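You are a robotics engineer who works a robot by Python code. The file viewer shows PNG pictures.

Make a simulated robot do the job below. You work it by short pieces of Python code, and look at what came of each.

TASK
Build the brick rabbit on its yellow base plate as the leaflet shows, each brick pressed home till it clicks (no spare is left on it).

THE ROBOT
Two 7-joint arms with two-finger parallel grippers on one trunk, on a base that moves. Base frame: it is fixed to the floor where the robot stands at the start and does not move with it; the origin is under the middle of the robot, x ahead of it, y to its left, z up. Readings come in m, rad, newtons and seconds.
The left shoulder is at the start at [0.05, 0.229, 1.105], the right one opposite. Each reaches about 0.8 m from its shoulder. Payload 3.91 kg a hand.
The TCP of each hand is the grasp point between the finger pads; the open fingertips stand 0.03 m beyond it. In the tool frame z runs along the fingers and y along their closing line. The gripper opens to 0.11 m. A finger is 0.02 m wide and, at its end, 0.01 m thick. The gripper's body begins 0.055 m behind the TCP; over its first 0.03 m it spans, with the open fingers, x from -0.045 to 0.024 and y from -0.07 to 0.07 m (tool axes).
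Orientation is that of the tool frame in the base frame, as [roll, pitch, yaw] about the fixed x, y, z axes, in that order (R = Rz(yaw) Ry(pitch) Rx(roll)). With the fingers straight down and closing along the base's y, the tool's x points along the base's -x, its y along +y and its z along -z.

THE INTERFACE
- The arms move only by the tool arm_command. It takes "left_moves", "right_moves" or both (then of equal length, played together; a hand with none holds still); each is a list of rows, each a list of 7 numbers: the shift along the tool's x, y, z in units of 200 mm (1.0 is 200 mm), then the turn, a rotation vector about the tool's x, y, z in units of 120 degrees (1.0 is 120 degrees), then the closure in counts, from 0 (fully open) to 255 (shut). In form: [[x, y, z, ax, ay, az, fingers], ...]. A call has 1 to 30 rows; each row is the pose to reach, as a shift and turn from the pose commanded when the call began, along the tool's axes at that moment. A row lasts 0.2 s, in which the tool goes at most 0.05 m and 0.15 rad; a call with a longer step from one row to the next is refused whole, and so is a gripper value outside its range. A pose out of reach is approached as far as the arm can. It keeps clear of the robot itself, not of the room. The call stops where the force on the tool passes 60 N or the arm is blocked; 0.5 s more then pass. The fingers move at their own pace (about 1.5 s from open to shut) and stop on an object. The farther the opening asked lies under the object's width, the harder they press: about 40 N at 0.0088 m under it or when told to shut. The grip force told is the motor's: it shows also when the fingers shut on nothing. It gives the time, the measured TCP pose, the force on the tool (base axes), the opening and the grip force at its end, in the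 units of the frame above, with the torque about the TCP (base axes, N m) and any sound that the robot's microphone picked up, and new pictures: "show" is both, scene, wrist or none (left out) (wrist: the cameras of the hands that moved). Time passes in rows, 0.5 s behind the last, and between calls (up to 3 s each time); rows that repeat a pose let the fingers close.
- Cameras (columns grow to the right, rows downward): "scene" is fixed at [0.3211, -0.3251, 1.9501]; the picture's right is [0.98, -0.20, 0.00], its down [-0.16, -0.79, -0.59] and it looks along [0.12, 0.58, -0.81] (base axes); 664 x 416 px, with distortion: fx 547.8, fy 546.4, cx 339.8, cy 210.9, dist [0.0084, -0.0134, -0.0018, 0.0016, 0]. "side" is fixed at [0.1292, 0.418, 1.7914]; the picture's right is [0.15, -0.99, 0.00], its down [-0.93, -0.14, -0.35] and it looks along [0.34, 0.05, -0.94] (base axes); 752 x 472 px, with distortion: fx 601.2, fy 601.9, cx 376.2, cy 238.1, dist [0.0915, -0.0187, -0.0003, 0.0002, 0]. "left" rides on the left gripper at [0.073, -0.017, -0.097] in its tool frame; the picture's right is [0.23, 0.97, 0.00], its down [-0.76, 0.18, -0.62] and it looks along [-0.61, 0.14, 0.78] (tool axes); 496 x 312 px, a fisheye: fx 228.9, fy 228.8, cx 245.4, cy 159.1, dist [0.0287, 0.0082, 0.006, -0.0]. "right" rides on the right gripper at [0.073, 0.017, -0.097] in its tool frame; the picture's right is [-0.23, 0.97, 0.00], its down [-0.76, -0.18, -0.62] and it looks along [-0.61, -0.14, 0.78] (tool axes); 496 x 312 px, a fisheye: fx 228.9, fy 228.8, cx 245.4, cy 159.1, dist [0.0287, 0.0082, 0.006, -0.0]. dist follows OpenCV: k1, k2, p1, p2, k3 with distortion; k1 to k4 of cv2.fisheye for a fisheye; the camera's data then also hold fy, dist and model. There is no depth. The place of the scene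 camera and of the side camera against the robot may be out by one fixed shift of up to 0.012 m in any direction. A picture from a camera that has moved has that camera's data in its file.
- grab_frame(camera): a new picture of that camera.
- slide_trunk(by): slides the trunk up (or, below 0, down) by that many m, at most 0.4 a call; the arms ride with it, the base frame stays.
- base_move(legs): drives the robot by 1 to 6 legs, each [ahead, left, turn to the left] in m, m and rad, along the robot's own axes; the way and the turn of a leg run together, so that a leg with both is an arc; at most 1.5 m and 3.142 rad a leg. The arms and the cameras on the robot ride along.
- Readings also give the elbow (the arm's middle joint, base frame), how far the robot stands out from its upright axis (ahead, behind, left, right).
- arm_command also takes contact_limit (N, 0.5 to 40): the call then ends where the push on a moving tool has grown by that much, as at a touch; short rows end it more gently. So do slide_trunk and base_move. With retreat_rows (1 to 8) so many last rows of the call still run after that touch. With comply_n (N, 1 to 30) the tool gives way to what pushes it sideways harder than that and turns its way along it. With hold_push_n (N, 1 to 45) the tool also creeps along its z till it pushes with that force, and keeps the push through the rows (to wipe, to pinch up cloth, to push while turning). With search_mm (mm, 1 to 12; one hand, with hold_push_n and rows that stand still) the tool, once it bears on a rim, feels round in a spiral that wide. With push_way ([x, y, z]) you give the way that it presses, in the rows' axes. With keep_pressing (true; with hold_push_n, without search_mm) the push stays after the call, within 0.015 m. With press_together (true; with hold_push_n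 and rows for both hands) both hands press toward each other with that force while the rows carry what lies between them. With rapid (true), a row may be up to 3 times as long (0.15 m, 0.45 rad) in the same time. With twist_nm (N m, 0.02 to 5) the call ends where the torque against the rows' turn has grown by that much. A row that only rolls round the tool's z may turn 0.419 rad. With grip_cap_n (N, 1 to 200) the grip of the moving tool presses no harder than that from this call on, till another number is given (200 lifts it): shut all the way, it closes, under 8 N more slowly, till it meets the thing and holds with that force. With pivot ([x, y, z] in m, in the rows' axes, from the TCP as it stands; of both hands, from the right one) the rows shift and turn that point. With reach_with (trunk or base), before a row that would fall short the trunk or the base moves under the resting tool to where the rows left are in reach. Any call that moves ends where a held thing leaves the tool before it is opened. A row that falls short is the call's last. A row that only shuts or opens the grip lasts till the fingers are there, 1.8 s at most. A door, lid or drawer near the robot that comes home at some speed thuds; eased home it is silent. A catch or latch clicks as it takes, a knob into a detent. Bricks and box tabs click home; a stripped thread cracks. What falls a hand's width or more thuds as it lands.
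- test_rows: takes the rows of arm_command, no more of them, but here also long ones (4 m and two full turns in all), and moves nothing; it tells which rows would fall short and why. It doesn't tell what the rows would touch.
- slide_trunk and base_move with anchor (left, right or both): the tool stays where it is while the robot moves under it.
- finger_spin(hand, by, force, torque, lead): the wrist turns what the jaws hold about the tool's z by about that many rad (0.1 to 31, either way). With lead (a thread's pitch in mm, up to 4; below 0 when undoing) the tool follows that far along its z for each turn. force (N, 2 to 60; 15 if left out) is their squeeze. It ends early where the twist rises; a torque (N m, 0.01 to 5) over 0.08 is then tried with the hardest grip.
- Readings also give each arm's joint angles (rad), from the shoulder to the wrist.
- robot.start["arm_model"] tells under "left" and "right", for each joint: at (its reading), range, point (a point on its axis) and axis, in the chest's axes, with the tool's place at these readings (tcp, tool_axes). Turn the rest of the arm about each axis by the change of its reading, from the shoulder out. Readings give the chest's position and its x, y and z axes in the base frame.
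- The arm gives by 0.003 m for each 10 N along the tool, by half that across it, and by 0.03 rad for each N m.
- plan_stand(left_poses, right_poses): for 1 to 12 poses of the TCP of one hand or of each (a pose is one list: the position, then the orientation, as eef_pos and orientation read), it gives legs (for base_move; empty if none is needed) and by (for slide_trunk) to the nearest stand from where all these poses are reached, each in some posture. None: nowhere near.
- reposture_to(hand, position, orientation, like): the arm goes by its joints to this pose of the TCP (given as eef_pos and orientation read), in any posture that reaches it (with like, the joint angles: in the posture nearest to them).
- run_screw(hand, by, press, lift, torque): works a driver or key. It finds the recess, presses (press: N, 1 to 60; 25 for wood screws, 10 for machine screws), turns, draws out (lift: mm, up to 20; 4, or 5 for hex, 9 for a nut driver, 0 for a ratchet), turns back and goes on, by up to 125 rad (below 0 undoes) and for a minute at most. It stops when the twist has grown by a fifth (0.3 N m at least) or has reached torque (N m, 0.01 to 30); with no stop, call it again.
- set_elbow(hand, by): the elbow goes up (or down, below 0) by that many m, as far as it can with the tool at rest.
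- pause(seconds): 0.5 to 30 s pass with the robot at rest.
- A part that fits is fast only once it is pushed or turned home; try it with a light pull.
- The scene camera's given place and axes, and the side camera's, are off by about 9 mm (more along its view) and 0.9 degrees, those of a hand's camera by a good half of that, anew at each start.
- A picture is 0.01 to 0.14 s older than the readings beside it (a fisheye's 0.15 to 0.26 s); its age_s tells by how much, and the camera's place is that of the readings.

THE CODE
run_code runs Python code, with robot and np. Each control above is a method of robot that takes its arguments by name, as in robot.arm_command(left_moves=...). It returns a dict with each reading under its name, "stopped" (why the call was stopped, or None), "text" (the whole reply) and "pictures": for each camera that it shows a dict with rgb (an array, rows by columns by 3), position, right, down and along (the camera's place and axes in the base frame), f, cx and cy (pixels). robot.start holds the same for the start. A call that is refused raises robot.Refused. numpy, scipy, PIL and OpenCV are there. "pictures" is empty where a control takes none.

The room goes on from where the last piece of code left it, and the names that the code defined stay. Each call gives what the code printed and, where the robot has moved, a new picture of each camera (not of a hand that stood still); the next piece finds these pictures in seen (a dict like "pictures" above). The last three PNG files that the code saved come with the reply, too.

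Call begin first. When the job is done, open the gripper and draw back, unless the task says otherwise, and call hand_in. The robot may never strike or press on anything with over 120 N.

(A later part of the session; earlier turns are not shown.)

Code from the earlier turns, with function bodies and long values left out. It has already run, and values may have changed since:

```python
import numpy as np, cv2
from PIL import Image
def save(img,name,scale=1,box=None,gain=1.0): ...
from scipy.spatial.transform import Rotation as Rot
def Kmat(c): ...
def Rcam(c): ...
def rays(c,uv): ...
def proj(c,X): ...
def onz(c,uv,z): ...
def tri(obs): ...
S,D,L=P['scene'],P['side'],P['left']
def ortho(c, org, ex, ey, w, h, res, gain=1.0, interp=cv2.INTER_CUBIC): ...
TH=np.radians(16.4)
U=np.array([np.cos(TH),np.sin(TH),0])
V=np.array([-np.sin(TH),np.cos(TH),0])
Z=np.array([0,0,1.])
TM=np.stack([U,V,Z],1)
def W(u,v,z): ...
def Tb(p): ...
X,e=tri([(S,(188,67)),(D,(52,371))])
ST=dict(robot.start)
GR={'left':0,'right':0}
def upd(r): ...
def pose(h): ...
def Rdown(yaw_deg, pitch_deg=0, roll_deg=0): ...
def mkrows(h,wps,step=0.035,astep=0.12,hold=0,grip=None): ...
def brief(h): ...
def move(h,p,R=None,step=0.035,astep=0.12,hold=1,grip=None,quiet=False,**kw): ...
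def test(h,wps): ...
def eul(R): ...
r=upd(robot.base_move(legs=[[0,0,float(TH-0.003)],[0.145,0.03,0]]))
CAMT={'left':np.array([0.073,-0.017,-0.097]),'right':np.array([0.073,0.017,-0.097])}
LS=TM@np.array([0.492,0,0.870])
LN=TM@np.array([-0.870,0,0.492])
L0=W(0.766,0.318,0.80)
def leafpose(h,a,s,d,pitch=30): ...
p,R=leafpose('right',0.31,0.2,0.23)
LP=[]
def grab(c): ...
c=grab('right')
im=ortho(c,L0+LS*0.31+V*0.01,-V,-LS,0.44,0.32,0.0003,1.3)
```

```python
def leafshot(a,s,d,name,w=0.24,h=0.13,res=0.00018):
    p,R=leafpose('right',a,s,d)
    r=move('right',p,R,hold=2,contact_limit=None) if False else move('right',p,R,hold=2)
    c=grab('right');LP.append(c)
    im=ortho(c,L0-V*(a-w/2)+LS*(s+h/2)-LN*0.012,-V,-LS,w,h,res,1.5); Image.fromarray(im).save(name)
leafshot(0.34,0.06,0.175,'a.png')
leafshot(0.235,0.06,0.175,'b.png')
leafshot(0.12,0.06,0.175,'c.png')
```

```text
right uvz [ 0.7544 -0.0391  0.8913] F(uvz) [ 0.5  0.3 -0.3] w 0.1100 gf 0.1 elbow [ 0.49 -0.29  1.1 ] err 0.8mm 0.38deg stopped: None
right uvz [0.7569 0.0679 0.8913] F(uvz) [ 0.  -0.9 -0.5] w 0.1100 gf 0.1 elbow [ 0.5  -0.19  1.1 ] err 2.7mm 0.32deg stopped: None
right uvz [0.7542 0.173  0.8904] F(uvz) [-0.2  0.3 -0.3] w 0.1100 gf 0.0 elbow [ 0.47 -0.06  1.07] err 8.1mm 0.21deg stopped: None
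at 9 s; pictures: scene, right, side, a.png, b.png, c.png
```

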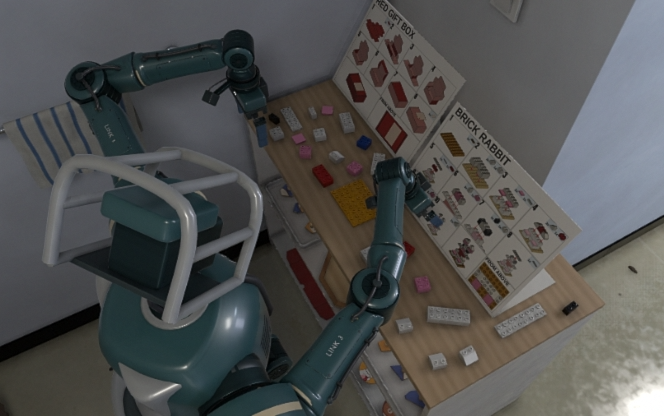

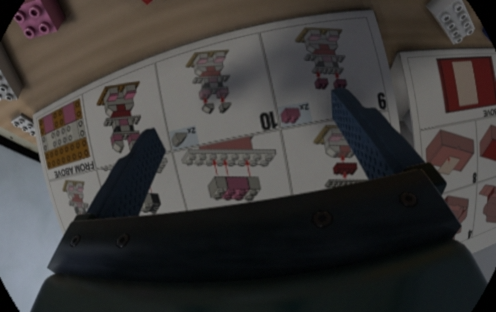

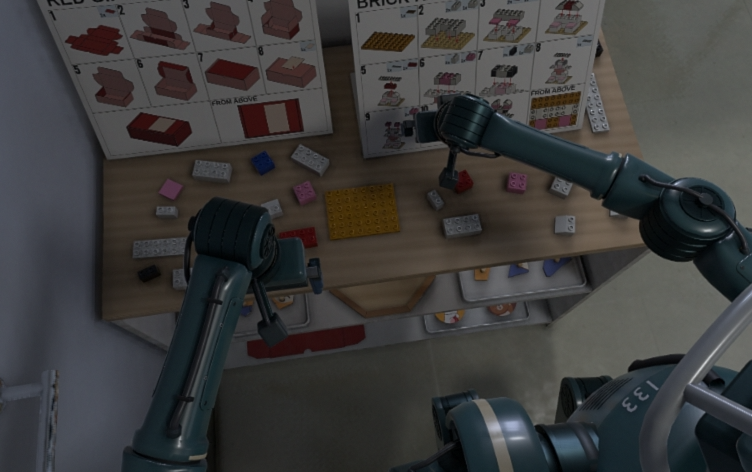

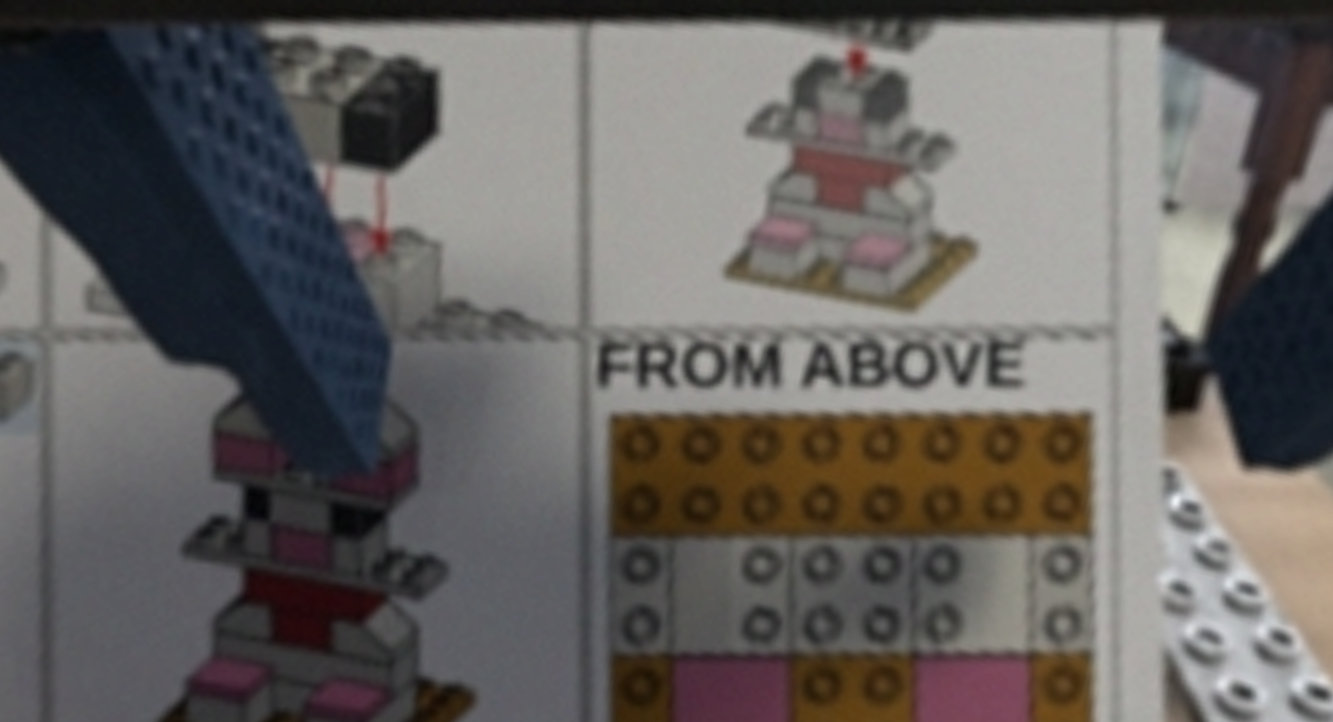

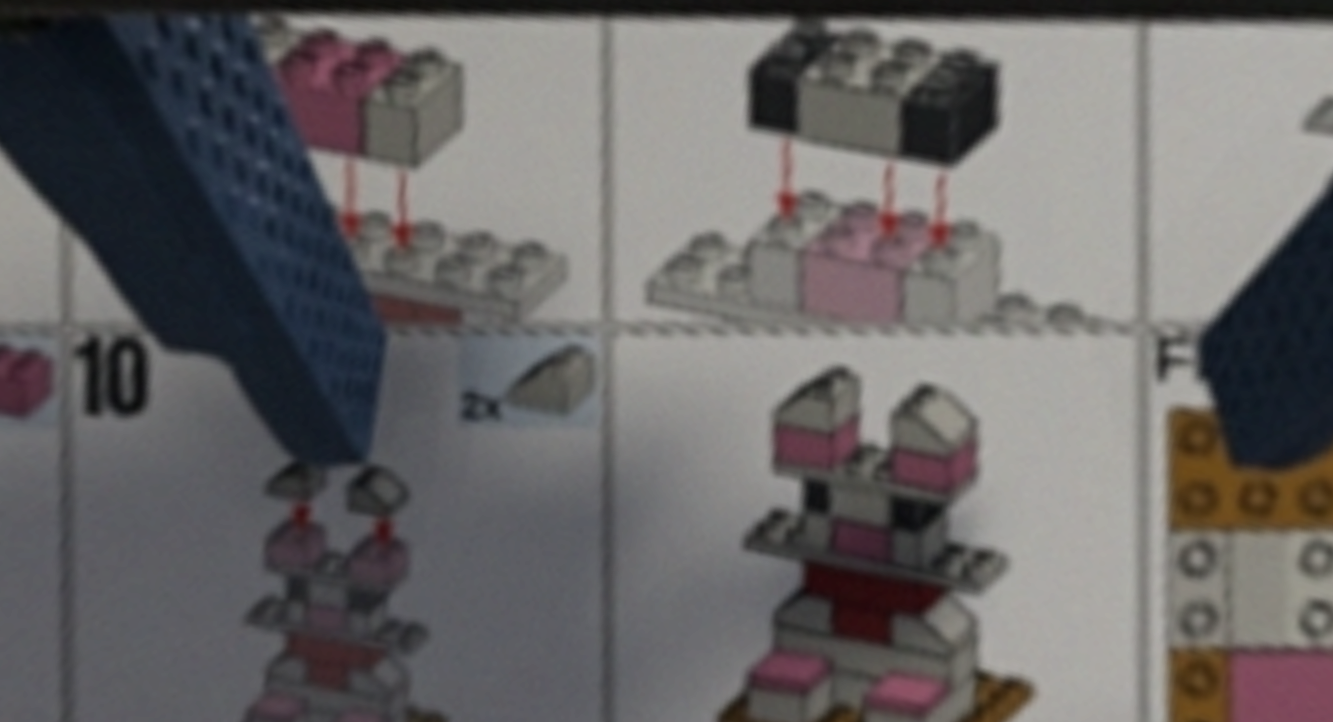

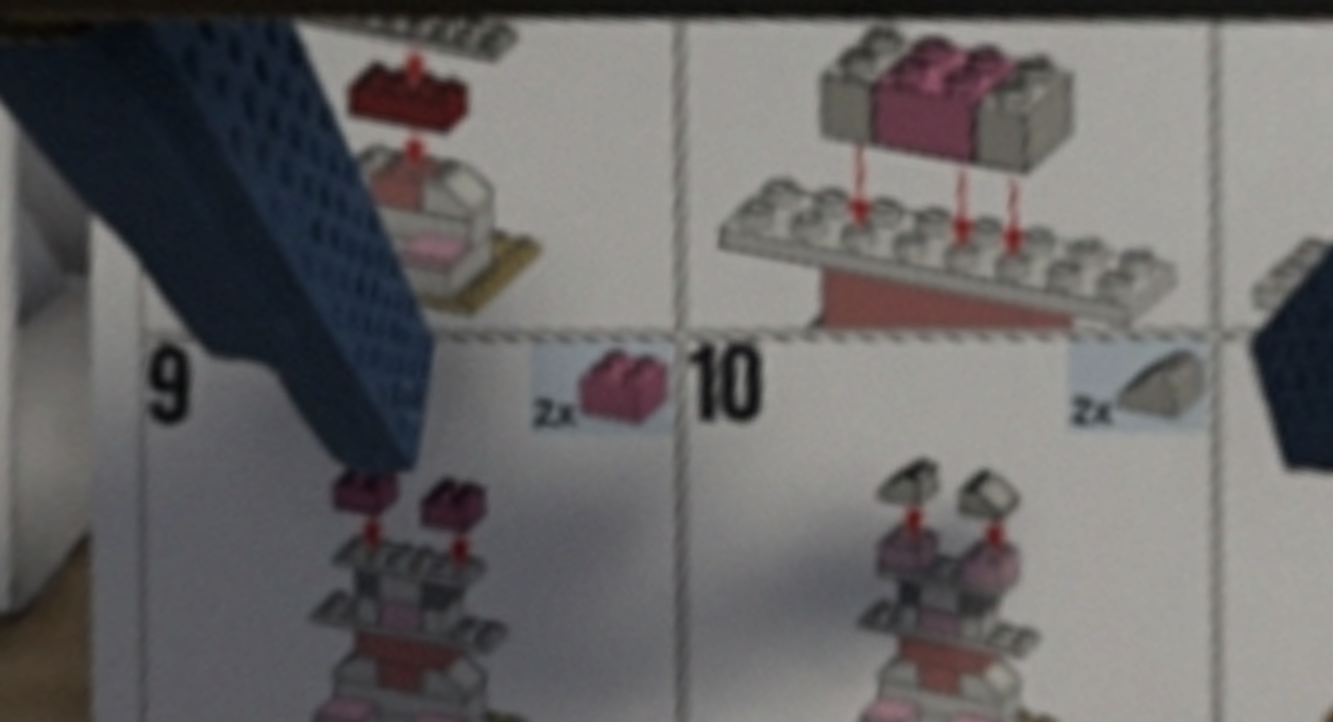

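```python
print(brief('right'))
def leafshot(a,s,d,name,w=0.24,h=0.15,res=0.00018):
    p,R=leafpose('right',a,s,d)
    r=move('right',p,R,hold=3)
    c=grab('right');LP.append(c)
    im=ortho(c,L0-V*(a-w/2)+LS*(s+h/2-0.02)-LN*0.012,-V,-LS,w,h,res,1.5); Image.fromarray(im).save(name)
leafshot(0.09,0.165,0.18,'a.png')
leafshot(0.15,0.235,0.18,'b.png')
leafshot(0.27,0.235,0.18,'c.png')
```

```text
right uvz [0.7542 0.173  0.8904] F(uvz) [-0.2  0.3 -0.3] w 0.1100 gf 0.0 elbow [ 0.47 -0.06  1.07]
right uvz [0.7542 0.1739 0.8949] F(uvz) [-0.2 -0.2 -0.4] w 0.1100 gf 0.0 elbow [ 0.47 -0.06  1.08] err 108.3mm 0.35deg stopped: None
right uvz [0.7588 0.1702 0.9063] F(uvz) [-0.4 -0.3 -0.1] w 0.1100 gf 0.0 elbow [ 0.47 -0.06  1.09] err 160.7mm 0.35deg stopped: None
right uvz [0.8387 0.0324 1.0415] F(uvz) [-0.3  0.6  0.3] w 0.1100 gf 0.2 elbow [ 0.49 -0.13  1.16] err 4.7mm 0.32deg stopped: None
at 13 s; pictures: scene, right, side, a.png, b.png, c.png
```

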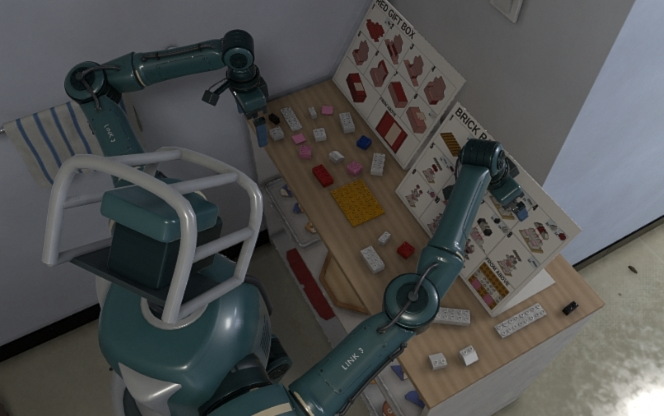

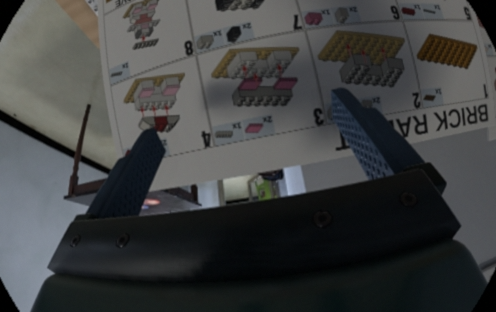

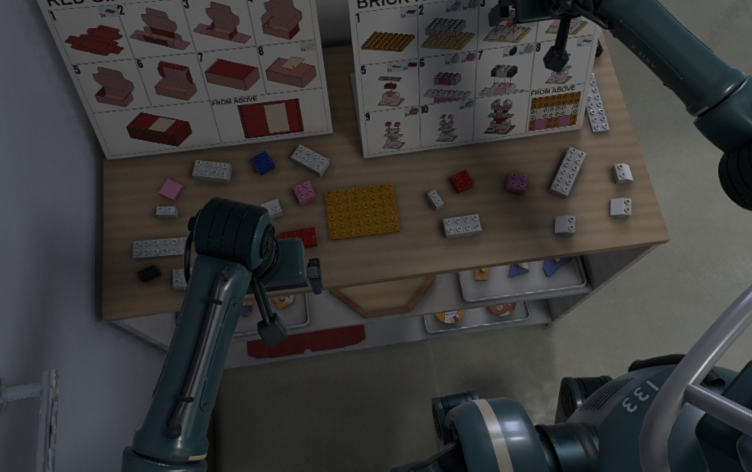

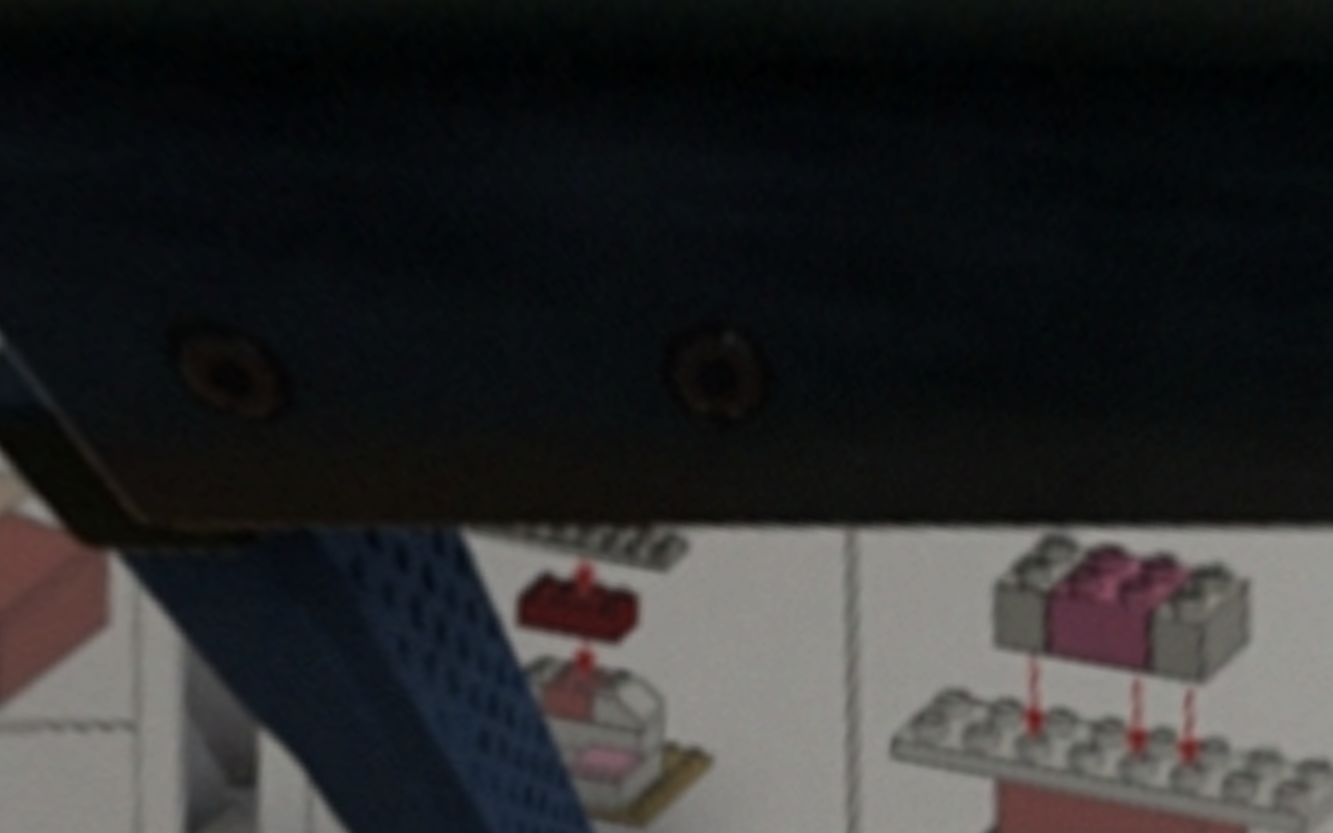

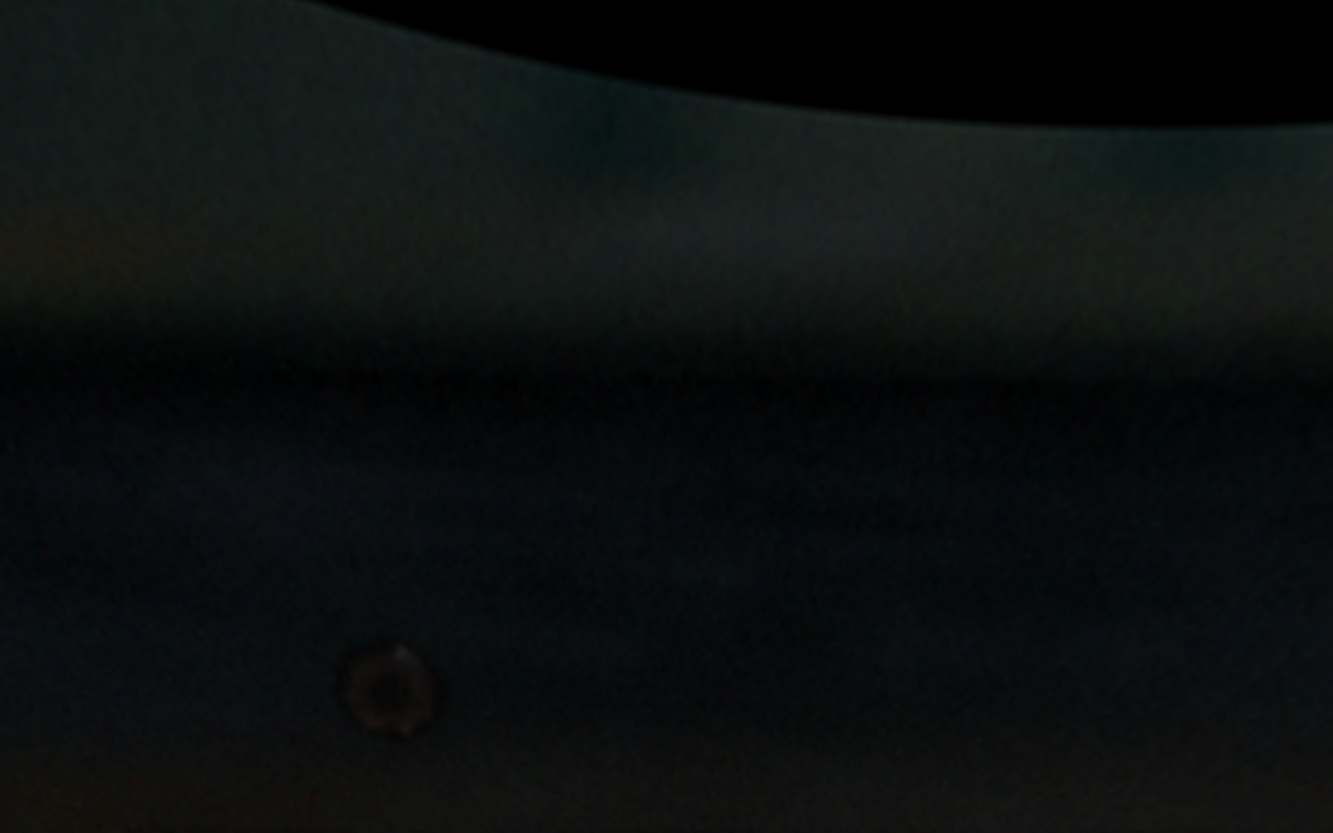

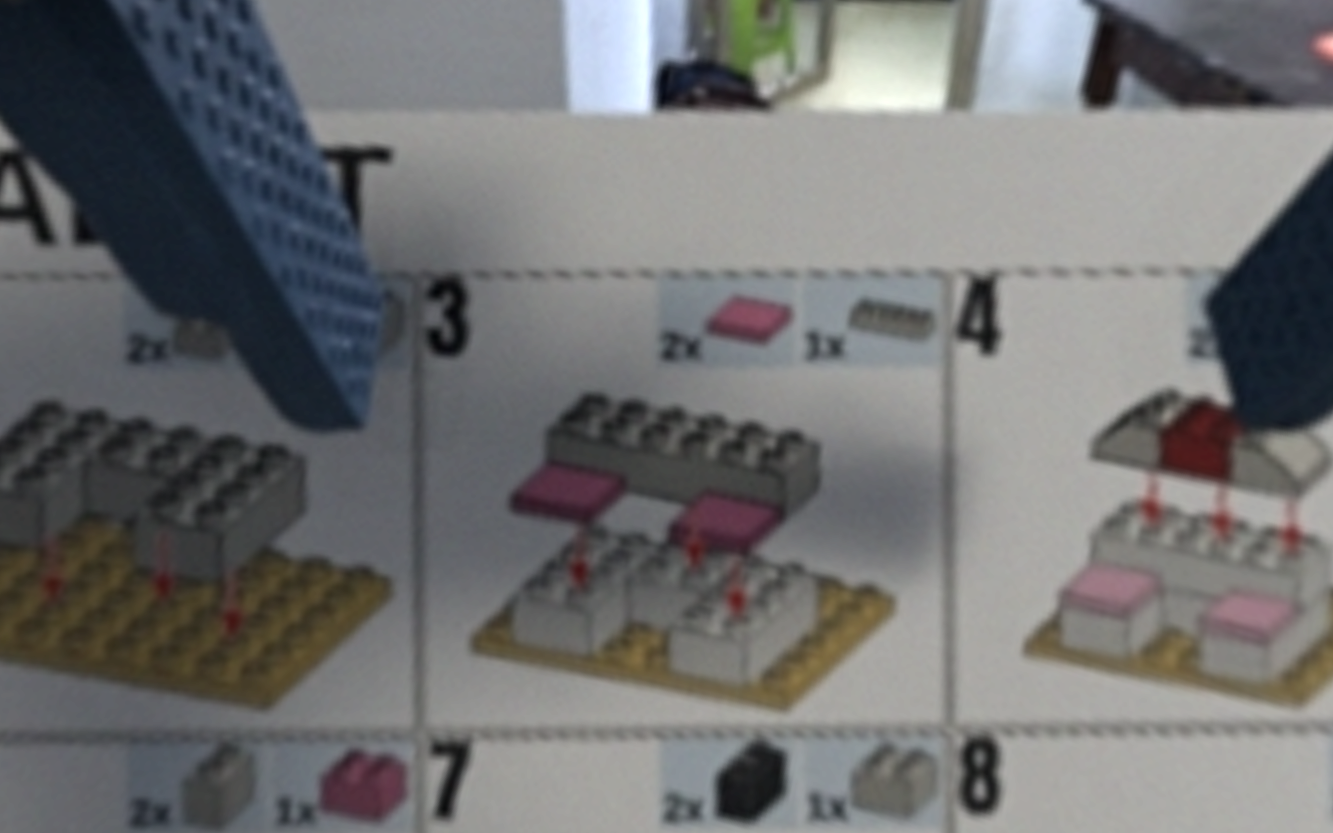

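```python
move('right',W(0.60,-0.15,1.08),Rdown(0))
def leafshot(hd,a,s,d,name,w=0.24,h=0.15,res=0.00018):
    p,R=leafpose(hd,a,s,d)
    t=test(hd,[(p,R)]); print(t)
    if 'every row' not in t: return
    r=move(hd,p,R,hold=3)
    c=grab(hd);LP.append(c)
    im=ortho(c,L0-V*(a-w/2)+LS*(s+h/2-0.02)-LN*0.012,-V,-LS,w,h,res,1.7); Image.fromarray(im).save(name)
move('left',W(0.65,0.3,1.08),Rdown(0,20))
leafshot('left',0.13,0.245,0.19,'a.png')
leafshot('left',0.06,0.165,0.19,'b.png')
```

```text
right uvz [ 0.5987 -0.1519  1.0839] F(uvz) [ 0.4 -0.3  0.4] w 0.1100 gf 0.1 elbow [ 0.42 -0.39  1.19] err 4.5mm 0.27deg stopped: None
left uvz [0.6509 0.2994 1.0793] F(uvz) [-0.  -0.4  0.5] w 0.1099 gf 0.0 elbow [0.33 0.46 1.3 ] err 1.3mm 0.28deg stopped: None
left hand would fall short: row 2 (row 2: joint 1, 2 at its end (1 is at the shoulder); short by 0.058 m and 0.052 rad; another posture of the arm reaches the last pose; with reach_with the robot looks for a place from which the rows are in reach)
every row is in reach
left uvz [0.7907 0.2749 0.9882] F(uvz) [-0.4 -0.3  0. ] w 0.1099 gf 0.0 elbow [0.44 0.41 1.23] err 3.2mm 0.21deg stopped: None
at 19 s; pictures: scene, right, left, side, b.png
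```

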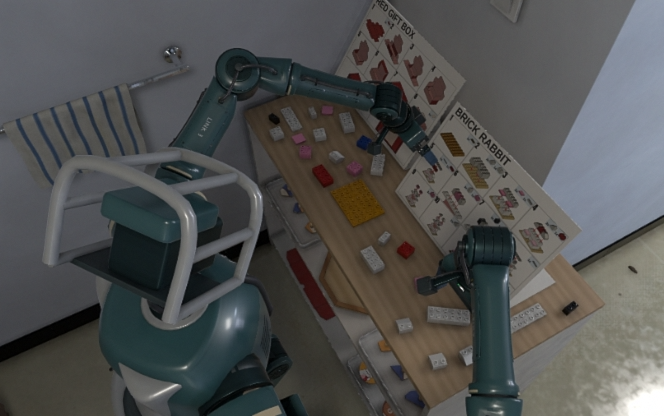

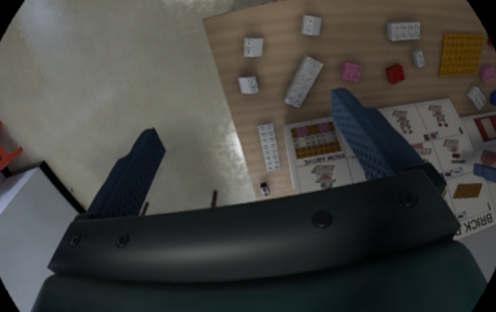

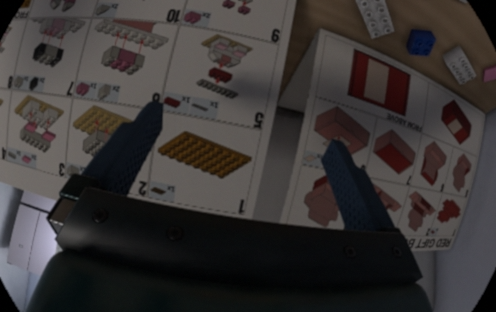

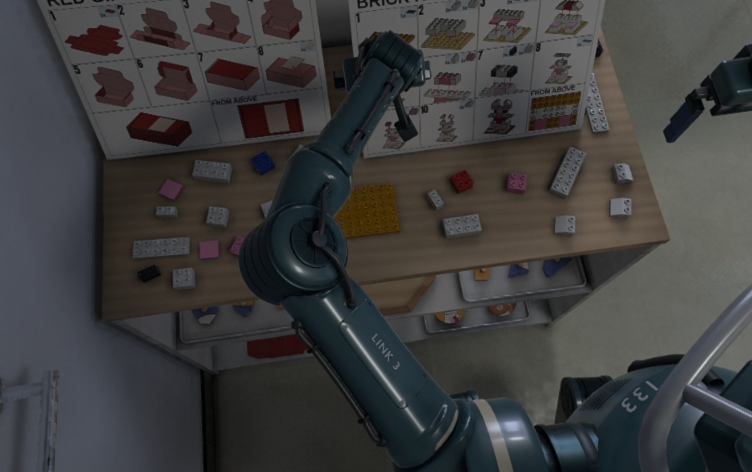

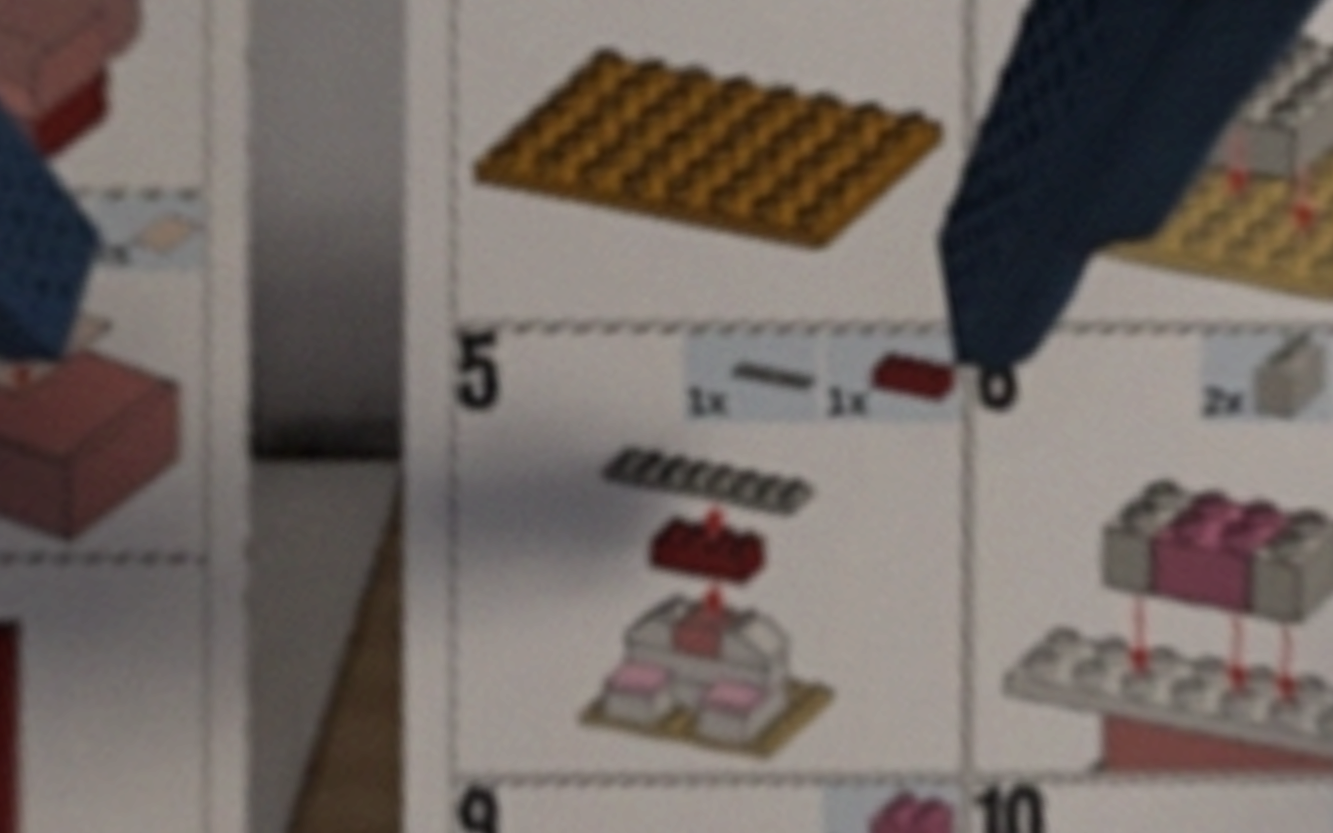

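```python
c=LP[-2]
im=ortho(c,L0-V*(0.07)+LS*(0.28)-LN*0.012,-V,-LS,0.24,0.12,0.00018,1.7); Image.fromarray(im).save('a.png')
move('left',W(0.68,0.33,0.98),Rdown(0,0))
move('left',W(0.675,0.335,0.90),Rdown(0,0),hold=3)
c=grab('left'); CAL=[c]
save(c['rgb'],'b.png',3,None,1.6)
print(ST['left_joint angles'],ST['chest position'])
```

```text
left uvz [0.6798 0.3324 0.982 ] F(uvz) [ 0.1 -1.   0. ] w 0.1099 gf 0.1 elbow [0.41 0.45 1.23] err 3.1mm 0.19deg stopped: None
left uvz [0.6753 0.3323 0.9008] F(uvz) [-0.4 -0.5  0.4] w 0.1099 gf 0.0 elbow [0.42 0.45 1.2 ] err 2.9mm 0.15deg stopped: None
[-1.115, 2.409, 0.782, 1.452, 1.991, -1.173, 0.508] [0.1328, 0.0691, 1.1046]
at 22 s; pictures: scene, left, side, a.png, b.png
```

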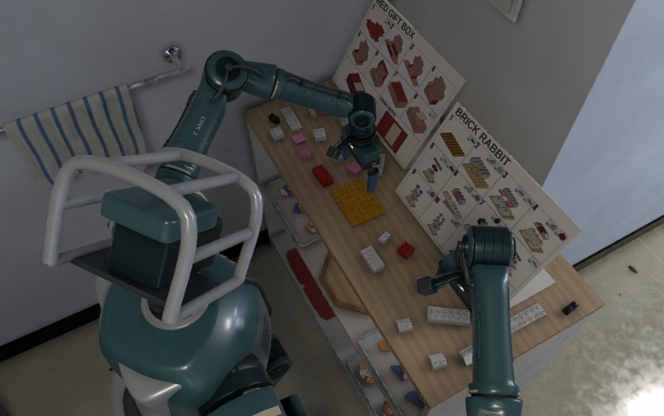

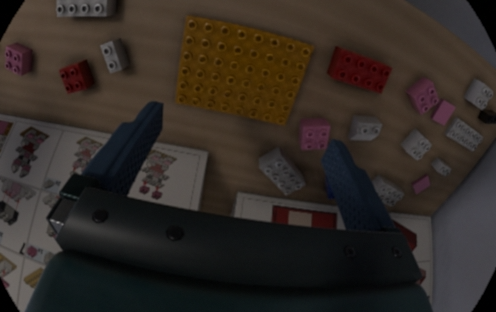

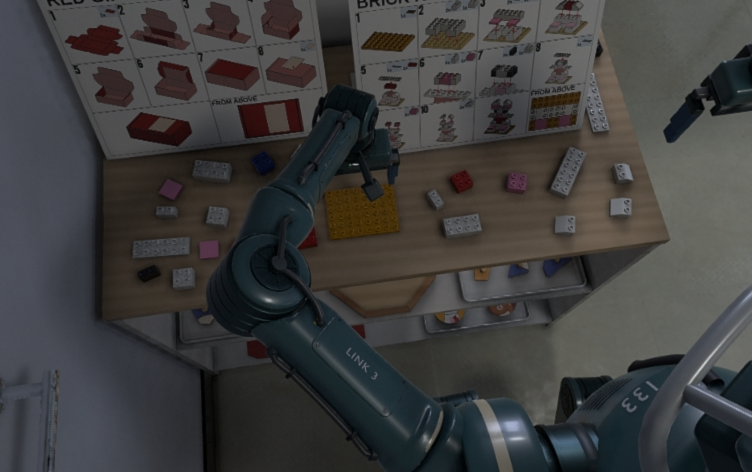

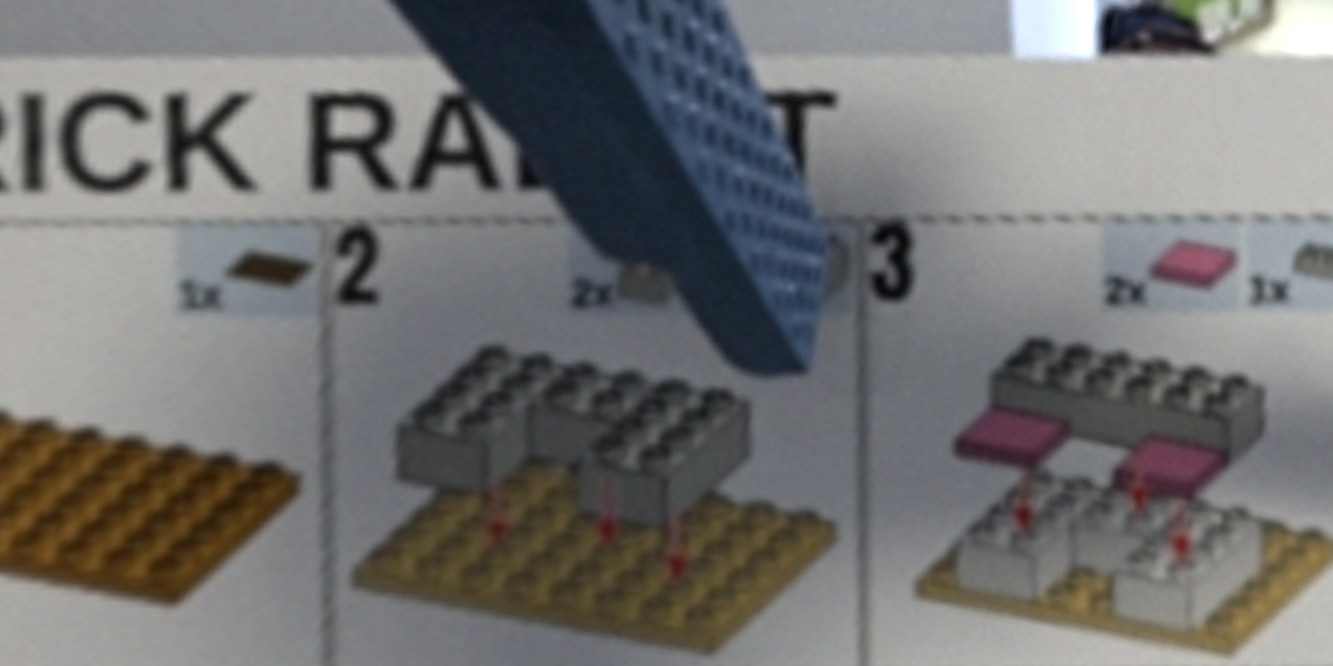

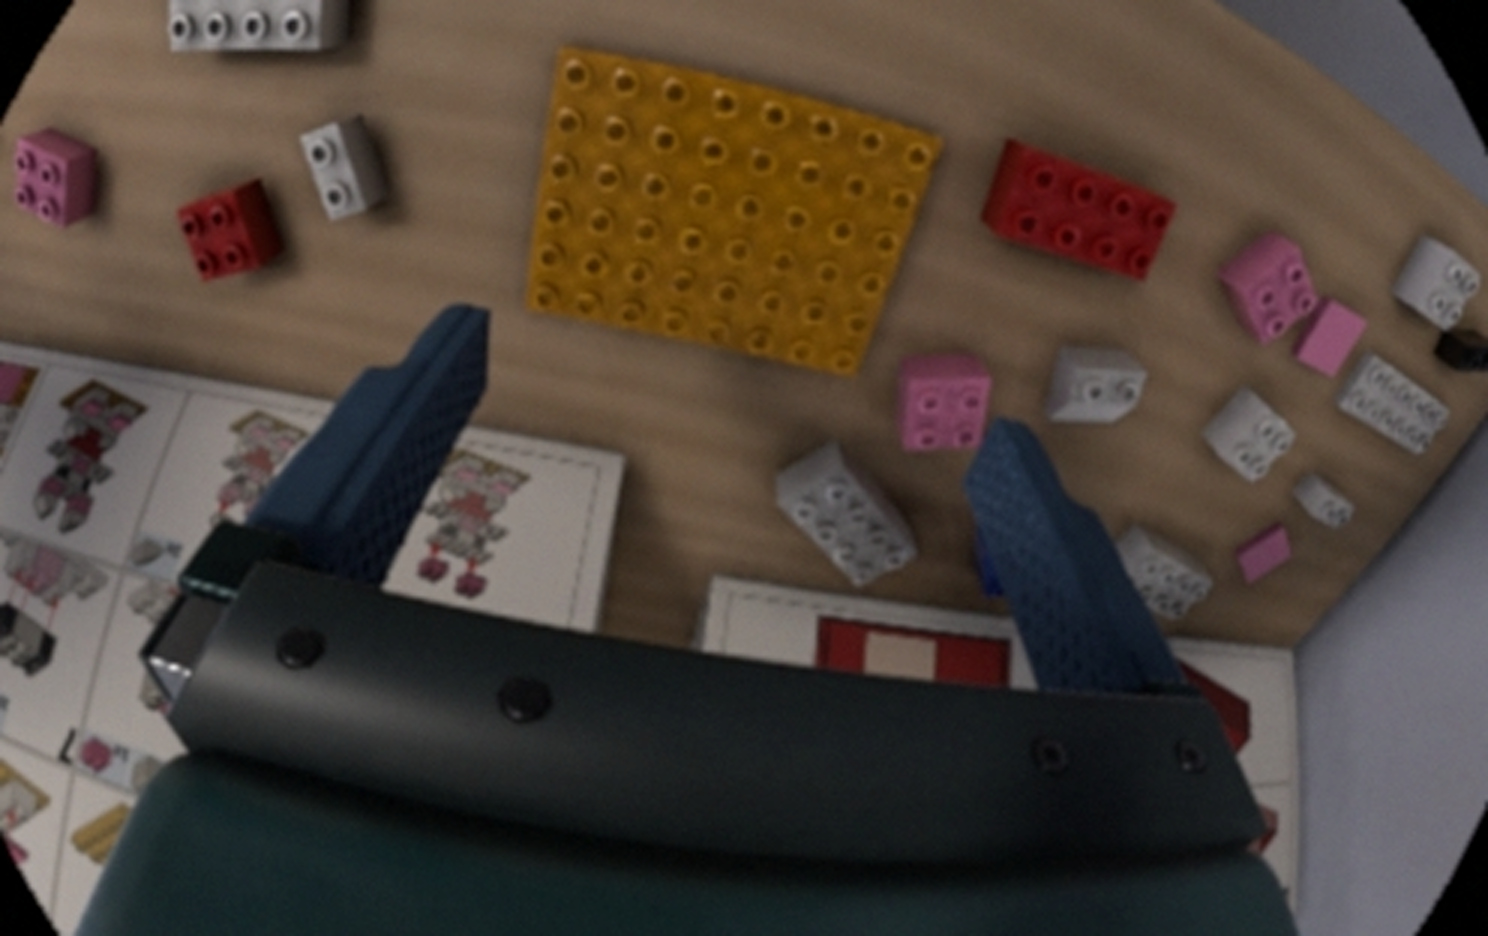

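```python
from scipy.optimize import least_squares
AM=robot.start['arm_model']
def fk(h,q):
    m=AM[h]; R=np.eye(3); t=np.zeros(3); pts=[]
    for i in range(7):
        a=np.array(m['axis'][i]);a=a/np.linalg.norm(a);p=np.array(m['point'][i])
        pts.append(R@p+t)
        Ri=Rot.from_rotvec(a*(q[i]-m['at'][i])).as_matrix()
        t=R@(p-Ri@p)+t; R=R@Ri
    C=np.array(ST['chest axes']).T; c0=np.array(ST['chest position'])
    return C@(R@np.array(m['tcp'])+t)+c0, C@R@np.array(m['tool_axes']).T, np.array(pts)@C.T+c0
p,R,pts=fk('left',ST['left_joint angles']); print(p,pose('left')[0],np.degrees(Rot.from_matrix(R.T@pose('left')[1]).magnitude()),pts[3],ST['left_elbow'])
def ik(h,p,R,q0,elz=None):
    lim=np.array(AM[h]['range'])
    def f(q):
        pp,RR,pts=fk(h,q)
        e=list((pp-p)*10)+list(Rot.from_matrix(R.T@RR).as_rotvec()*2)+list((q-q0)*0.002)
        if elz is not None: e.append((pts[3][2]-elz)*0.5)
        return e
    s=least_squares(f,np.clip(q0,lim[:,0]+0.02,lim[:,1]-0.02),bounds=(lim[:,0]+0.01,lim[:,1]-0.01))
    pp,RR,pts=fk(h,s.x)
    return s.x,np.linalg.norm(pp-p),Tb(pts[3]),np.min(np.minimum(s.x-lim[:,0],lim[:,1]-s.x))
print(np.array(AM['left']['range']).T)
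rng=np.random.default_rng(0); lim=np.array(AM['left']['range'])
for elz in (1.05,1.12,1.19):
    sols=[]
    for k in range(25):
        q,e,el,mg=ik('left',W(0.66,0.337,0.88),Rdown(0),rng.uniform(lim[:,0],lim[:,1]),elz)
        if e<0.002 and abs(el[2]-elz)<0.01 and not any(np.abs(q-s).max()<0.1 for s in sols):
            sols.append(q); print(elz,q.round(2),el.round(2),round(mg,2))
```

```text
[0.5543 0.5094 0.8985] [0.554  0.5094 0.9008] 0.14218061833994028 [0.2775 0.5531 1.1974] [0.2777, 0.552, 1.2001]
[[-1.1519 -0.4014 -2.5656  0.0349 -2.8623 -2.0071 -3.002 ]
 [ 2.9671  2.5656  2.5656  2.5133  2.8623  2.0071  3.002 ]]
1.05 [ 1.27  0.9  -1.24  1.52 -1.76  1.65 -2.55] [0.4  0.49 1.05] 0.36
1.05 [ 1.27  0.9  -1.24  1.52  1.38 -1.65  0.59] [0.4  0.49 1.05] 0.36
1.12 [ 1.67  0.91 -1.82  1.52  1.64 -1.4   0.61] [0.41 0.49 1.12] 0.61
1.12 [ 1.67  0.91 -1.83  1.52 -1.5   1.4  -2.54] [0.41 0.49 1.12] 0.47
1.19 [ 2.01  0.78 -2.37  1.52 -1.2   1.14 -2.6 ] [0.42 0.46 1.19] 0.2
1.19 [ 2.01  0.78 -2.36  1.52  1.93 -1.14  0.55] [0.42 0.46 1.19] 0.2
1.19 [-1.13  2.36  0.77  1.52  1.94 -1.14  0.54] [0.42 0.46 1.19] 0.02
at 22 s; pictures: none, as the robot has not moved
```

```python
move('left',W(0.66,0.335,1.0),Rdown(0,0))
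move('left',W(0.48,0.40,1.03),Rdown(0,0))
print(ST['left_joint angles'])
q,e,el,mg=ik('left',W(0.48,0.40,1.03),Rdown(0),np.array([1.67,0.91,-1.82,1.52,1.64,-1.4,0.61]),1.11); print(q,e,el,mg)
q0=np.array(ST['left_joint angles'])
for a in np.linspace(0,1,6):
    pp,RR,pts=fk('left',q0+(q-q0)*a); print(Tb(pp),Tb(pts[3]))
```

```text
left uvz [0.6598 0.3357 1.0001] F(uvz) [ 0.2 -0.2 -0.5] w 0.1099 gf 0.0 elbow [0.4  0.46 1.24] err 0.7mm 0.47deg stopped: None
left uvz [0.4827 0.4015 1.0296] F(uvz) [0.  0.8 0.1] w 0.1099 gf 0.0 elbow [0.24 0.56 1.15] err 3.1mm 0.18deg stopped: None
[-0.37, 1.712, 0.7, 2.107, 1.854, -1.775, 0.648]
[ 1.4745  1.4644 -1.0597  2.1091  1.7841 -1.9302  0.69  ] 3.282986517104732e-07 [0.2521 0.5627 1.1105] 0.07690579930562902
[0.4812 0.4002 1.03  ] [0.2358 0.5616 1.1526]
[0.4719 0.4162 1.029 ] [0.22   0.5647 1.1407]
[0.4674 0.4213 1.0251] [0.2152 0.5664 1.1249]
[0.4685 0.4174 1.022 ] [0.2213 0.5666 1.1113]
[0.4737 0.4086 1.023 ] [0.2354 0.5652 1.1054]
[0.48 0.4  1.03] [0.2521 0.5627 1.1105]
at 25 s; pictures: scene, left, side
```

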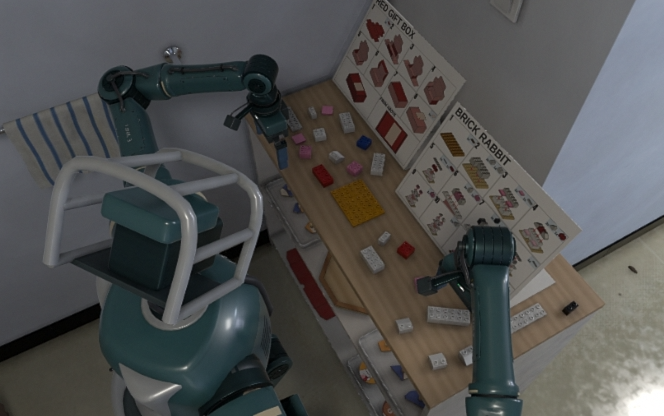

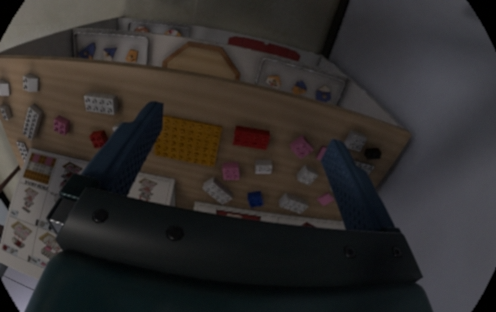

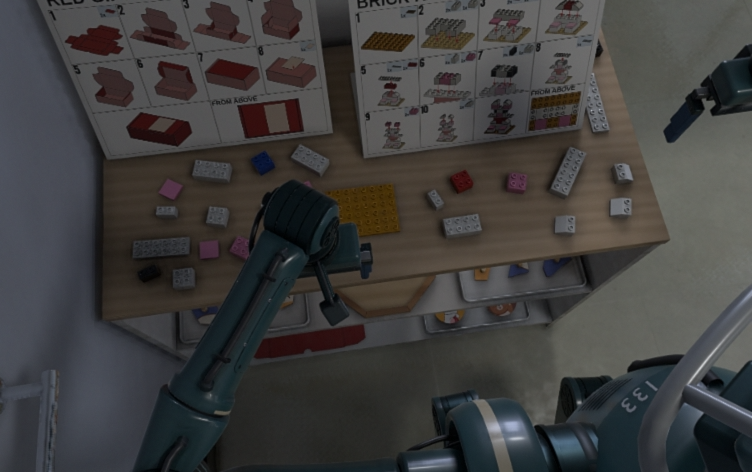

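```python
r=upd(robot.reposture_to(hand='left',position=[float(x) for x in W(0.50,0.40,1.02)],orientation=eul(Rdown(0)),like=[float(x) for x in q]))
print(r['stopped'],brief('left'),ST['left_joint angles'])
def settle(h,p,R,n=2,tol=0.0007):
    for i in range(n):
        pp,RR=pose(h)
        if np.linalg.norm(pp-p)<tol and Rot.from_matrix(RR.T@R).magnitude()<0.006: break
        move(h,p,R,hold=1,quiet=True)
def calshot(h,u,v,z,yaw,pitch=0,roll=0,lst=None):
    p=W(u,v,z);R=Rdown(yaw,pitch,roll)
    move(h,p,R,hold=3)
    upd(robot.pause(seconds=0.6))
    c=grab(h); (CAL if lst is None else lst).append(c); return c
CAL=[]
move('left',W(0.66,0.337,0.97),Rdown(0))
calshot('left',0.675,0.337,0.875,0)
calshot('left',0.66,0.337,0.95,0)
calshot('left',0.665,0.34,0.885,45)
calshot('left',0.66,0.345,0.885,90)
calshot('left',0.66,0.33,0.95,90)
print(ST['left_joint angles'])
calshot('left',0.665,0.335,0.885,-45)
calshot('left',0.66,0.325,0.885,-90)
calshot('left',0.66,0.345,0.95,-90)
print(ST['left_joint angles'])
def sheet(ims,nc):
    ims=list(ims)
    while len(ims)%nc: ims.append(np.zeros_like(ims[0]))
    return np.vstack([np.hstack(ims[i:i+nc]) for i in range(0,len(ims),nc)])
save(sheet([c['rgb'] for c in CAL],3),'a.png',1,None,1.6)
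```

```text
None left uvz [0.4998 0.4    1.0203] F(uvz) [-0.8  0.  -1.1] w 0.1099 gf 0.1 elbow [0.27 0.56 1.1 ] [1.285, 1.403, -0.906, 2.063, 1.712, -1.929, 0.677]
left uvz [0.6596 0.3374 0.9715] F(uvz) [ 0.3 -0.1  0. ] w 0.1099 gf 0.0 elbow [0.41 0.48 1.08] err 1.6mm 0.19deg stopped: None
left uvz [0.6774 0.3367 0.8709] F(uvz) [-0.4 -0.3 -0.2] w 0.1099 gf 0.1 elbow [0.41 0.47 1.04] err 4.8mm 0.19deg stopped: None
left uvz [0.659  0.3369 0.9525] F(uvz) [-0.5  0.3 -0.2] w 0.1099 gf 0.0 elbow [0.4  0.49 1.07] err 2.7mm 0.50deg stopped: None
left uvz [0.6644 0.339  0.8841] F(uvz) [0.3 0.4 0. ] w 0.1099 gf 0.1 elbow [0.4  0.48 1.05] err 1.5mm 0.15deg stopped: None
left uvz [0.6611 0.3462 0.8862] F(uvz) [0.1 0.1 0.6] w 0.1099 gf 0.0 elbow [0.39 0.48 1.04] err 2.0mm 0.09deg stopped: None
left uvz [0.6598 0.3303 0.9492] F(uvz) [ 0.5 -0.8 -0.1] w 0.1099 gf 0.0 elbow [0.41 0.48 1.06] err 0.9mm 0.09deg stopped: None
[1.276, 0.859, -1.051, 1.532, 1.36, -1.852, 2.176]
left uvz [0.6643 0.3351 0.8845] F(uvz) [-0.4 -0.5 -0.2] w 0.1099 gf 0.0 elbow [0.4  0.48 1.05] err 0.8mm 0.38deg stopped: None
left uvz [0.6595 0.3243 0.884 ] F(uvz) [ 0.3 -0.5 -0.6] w 0.1099 gf 0.0 elbow [0.4  0.48 1.06] err 1.3mm 0.40deg stopped: None
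left uvz [0.6612 0.3444 0.951 ] F(uvz) [-0.1 -0.1 -0.1] w 0.1099 gf 0.1 elbow [0.4  0.49 1.08] err 1.7mm 0.19deg stopped: None
[1.382, 0.908, -1.201, 1.513, 1.436, -1.784, -0.995]
at 51 s; pictures: scene, left, side, a.png
```

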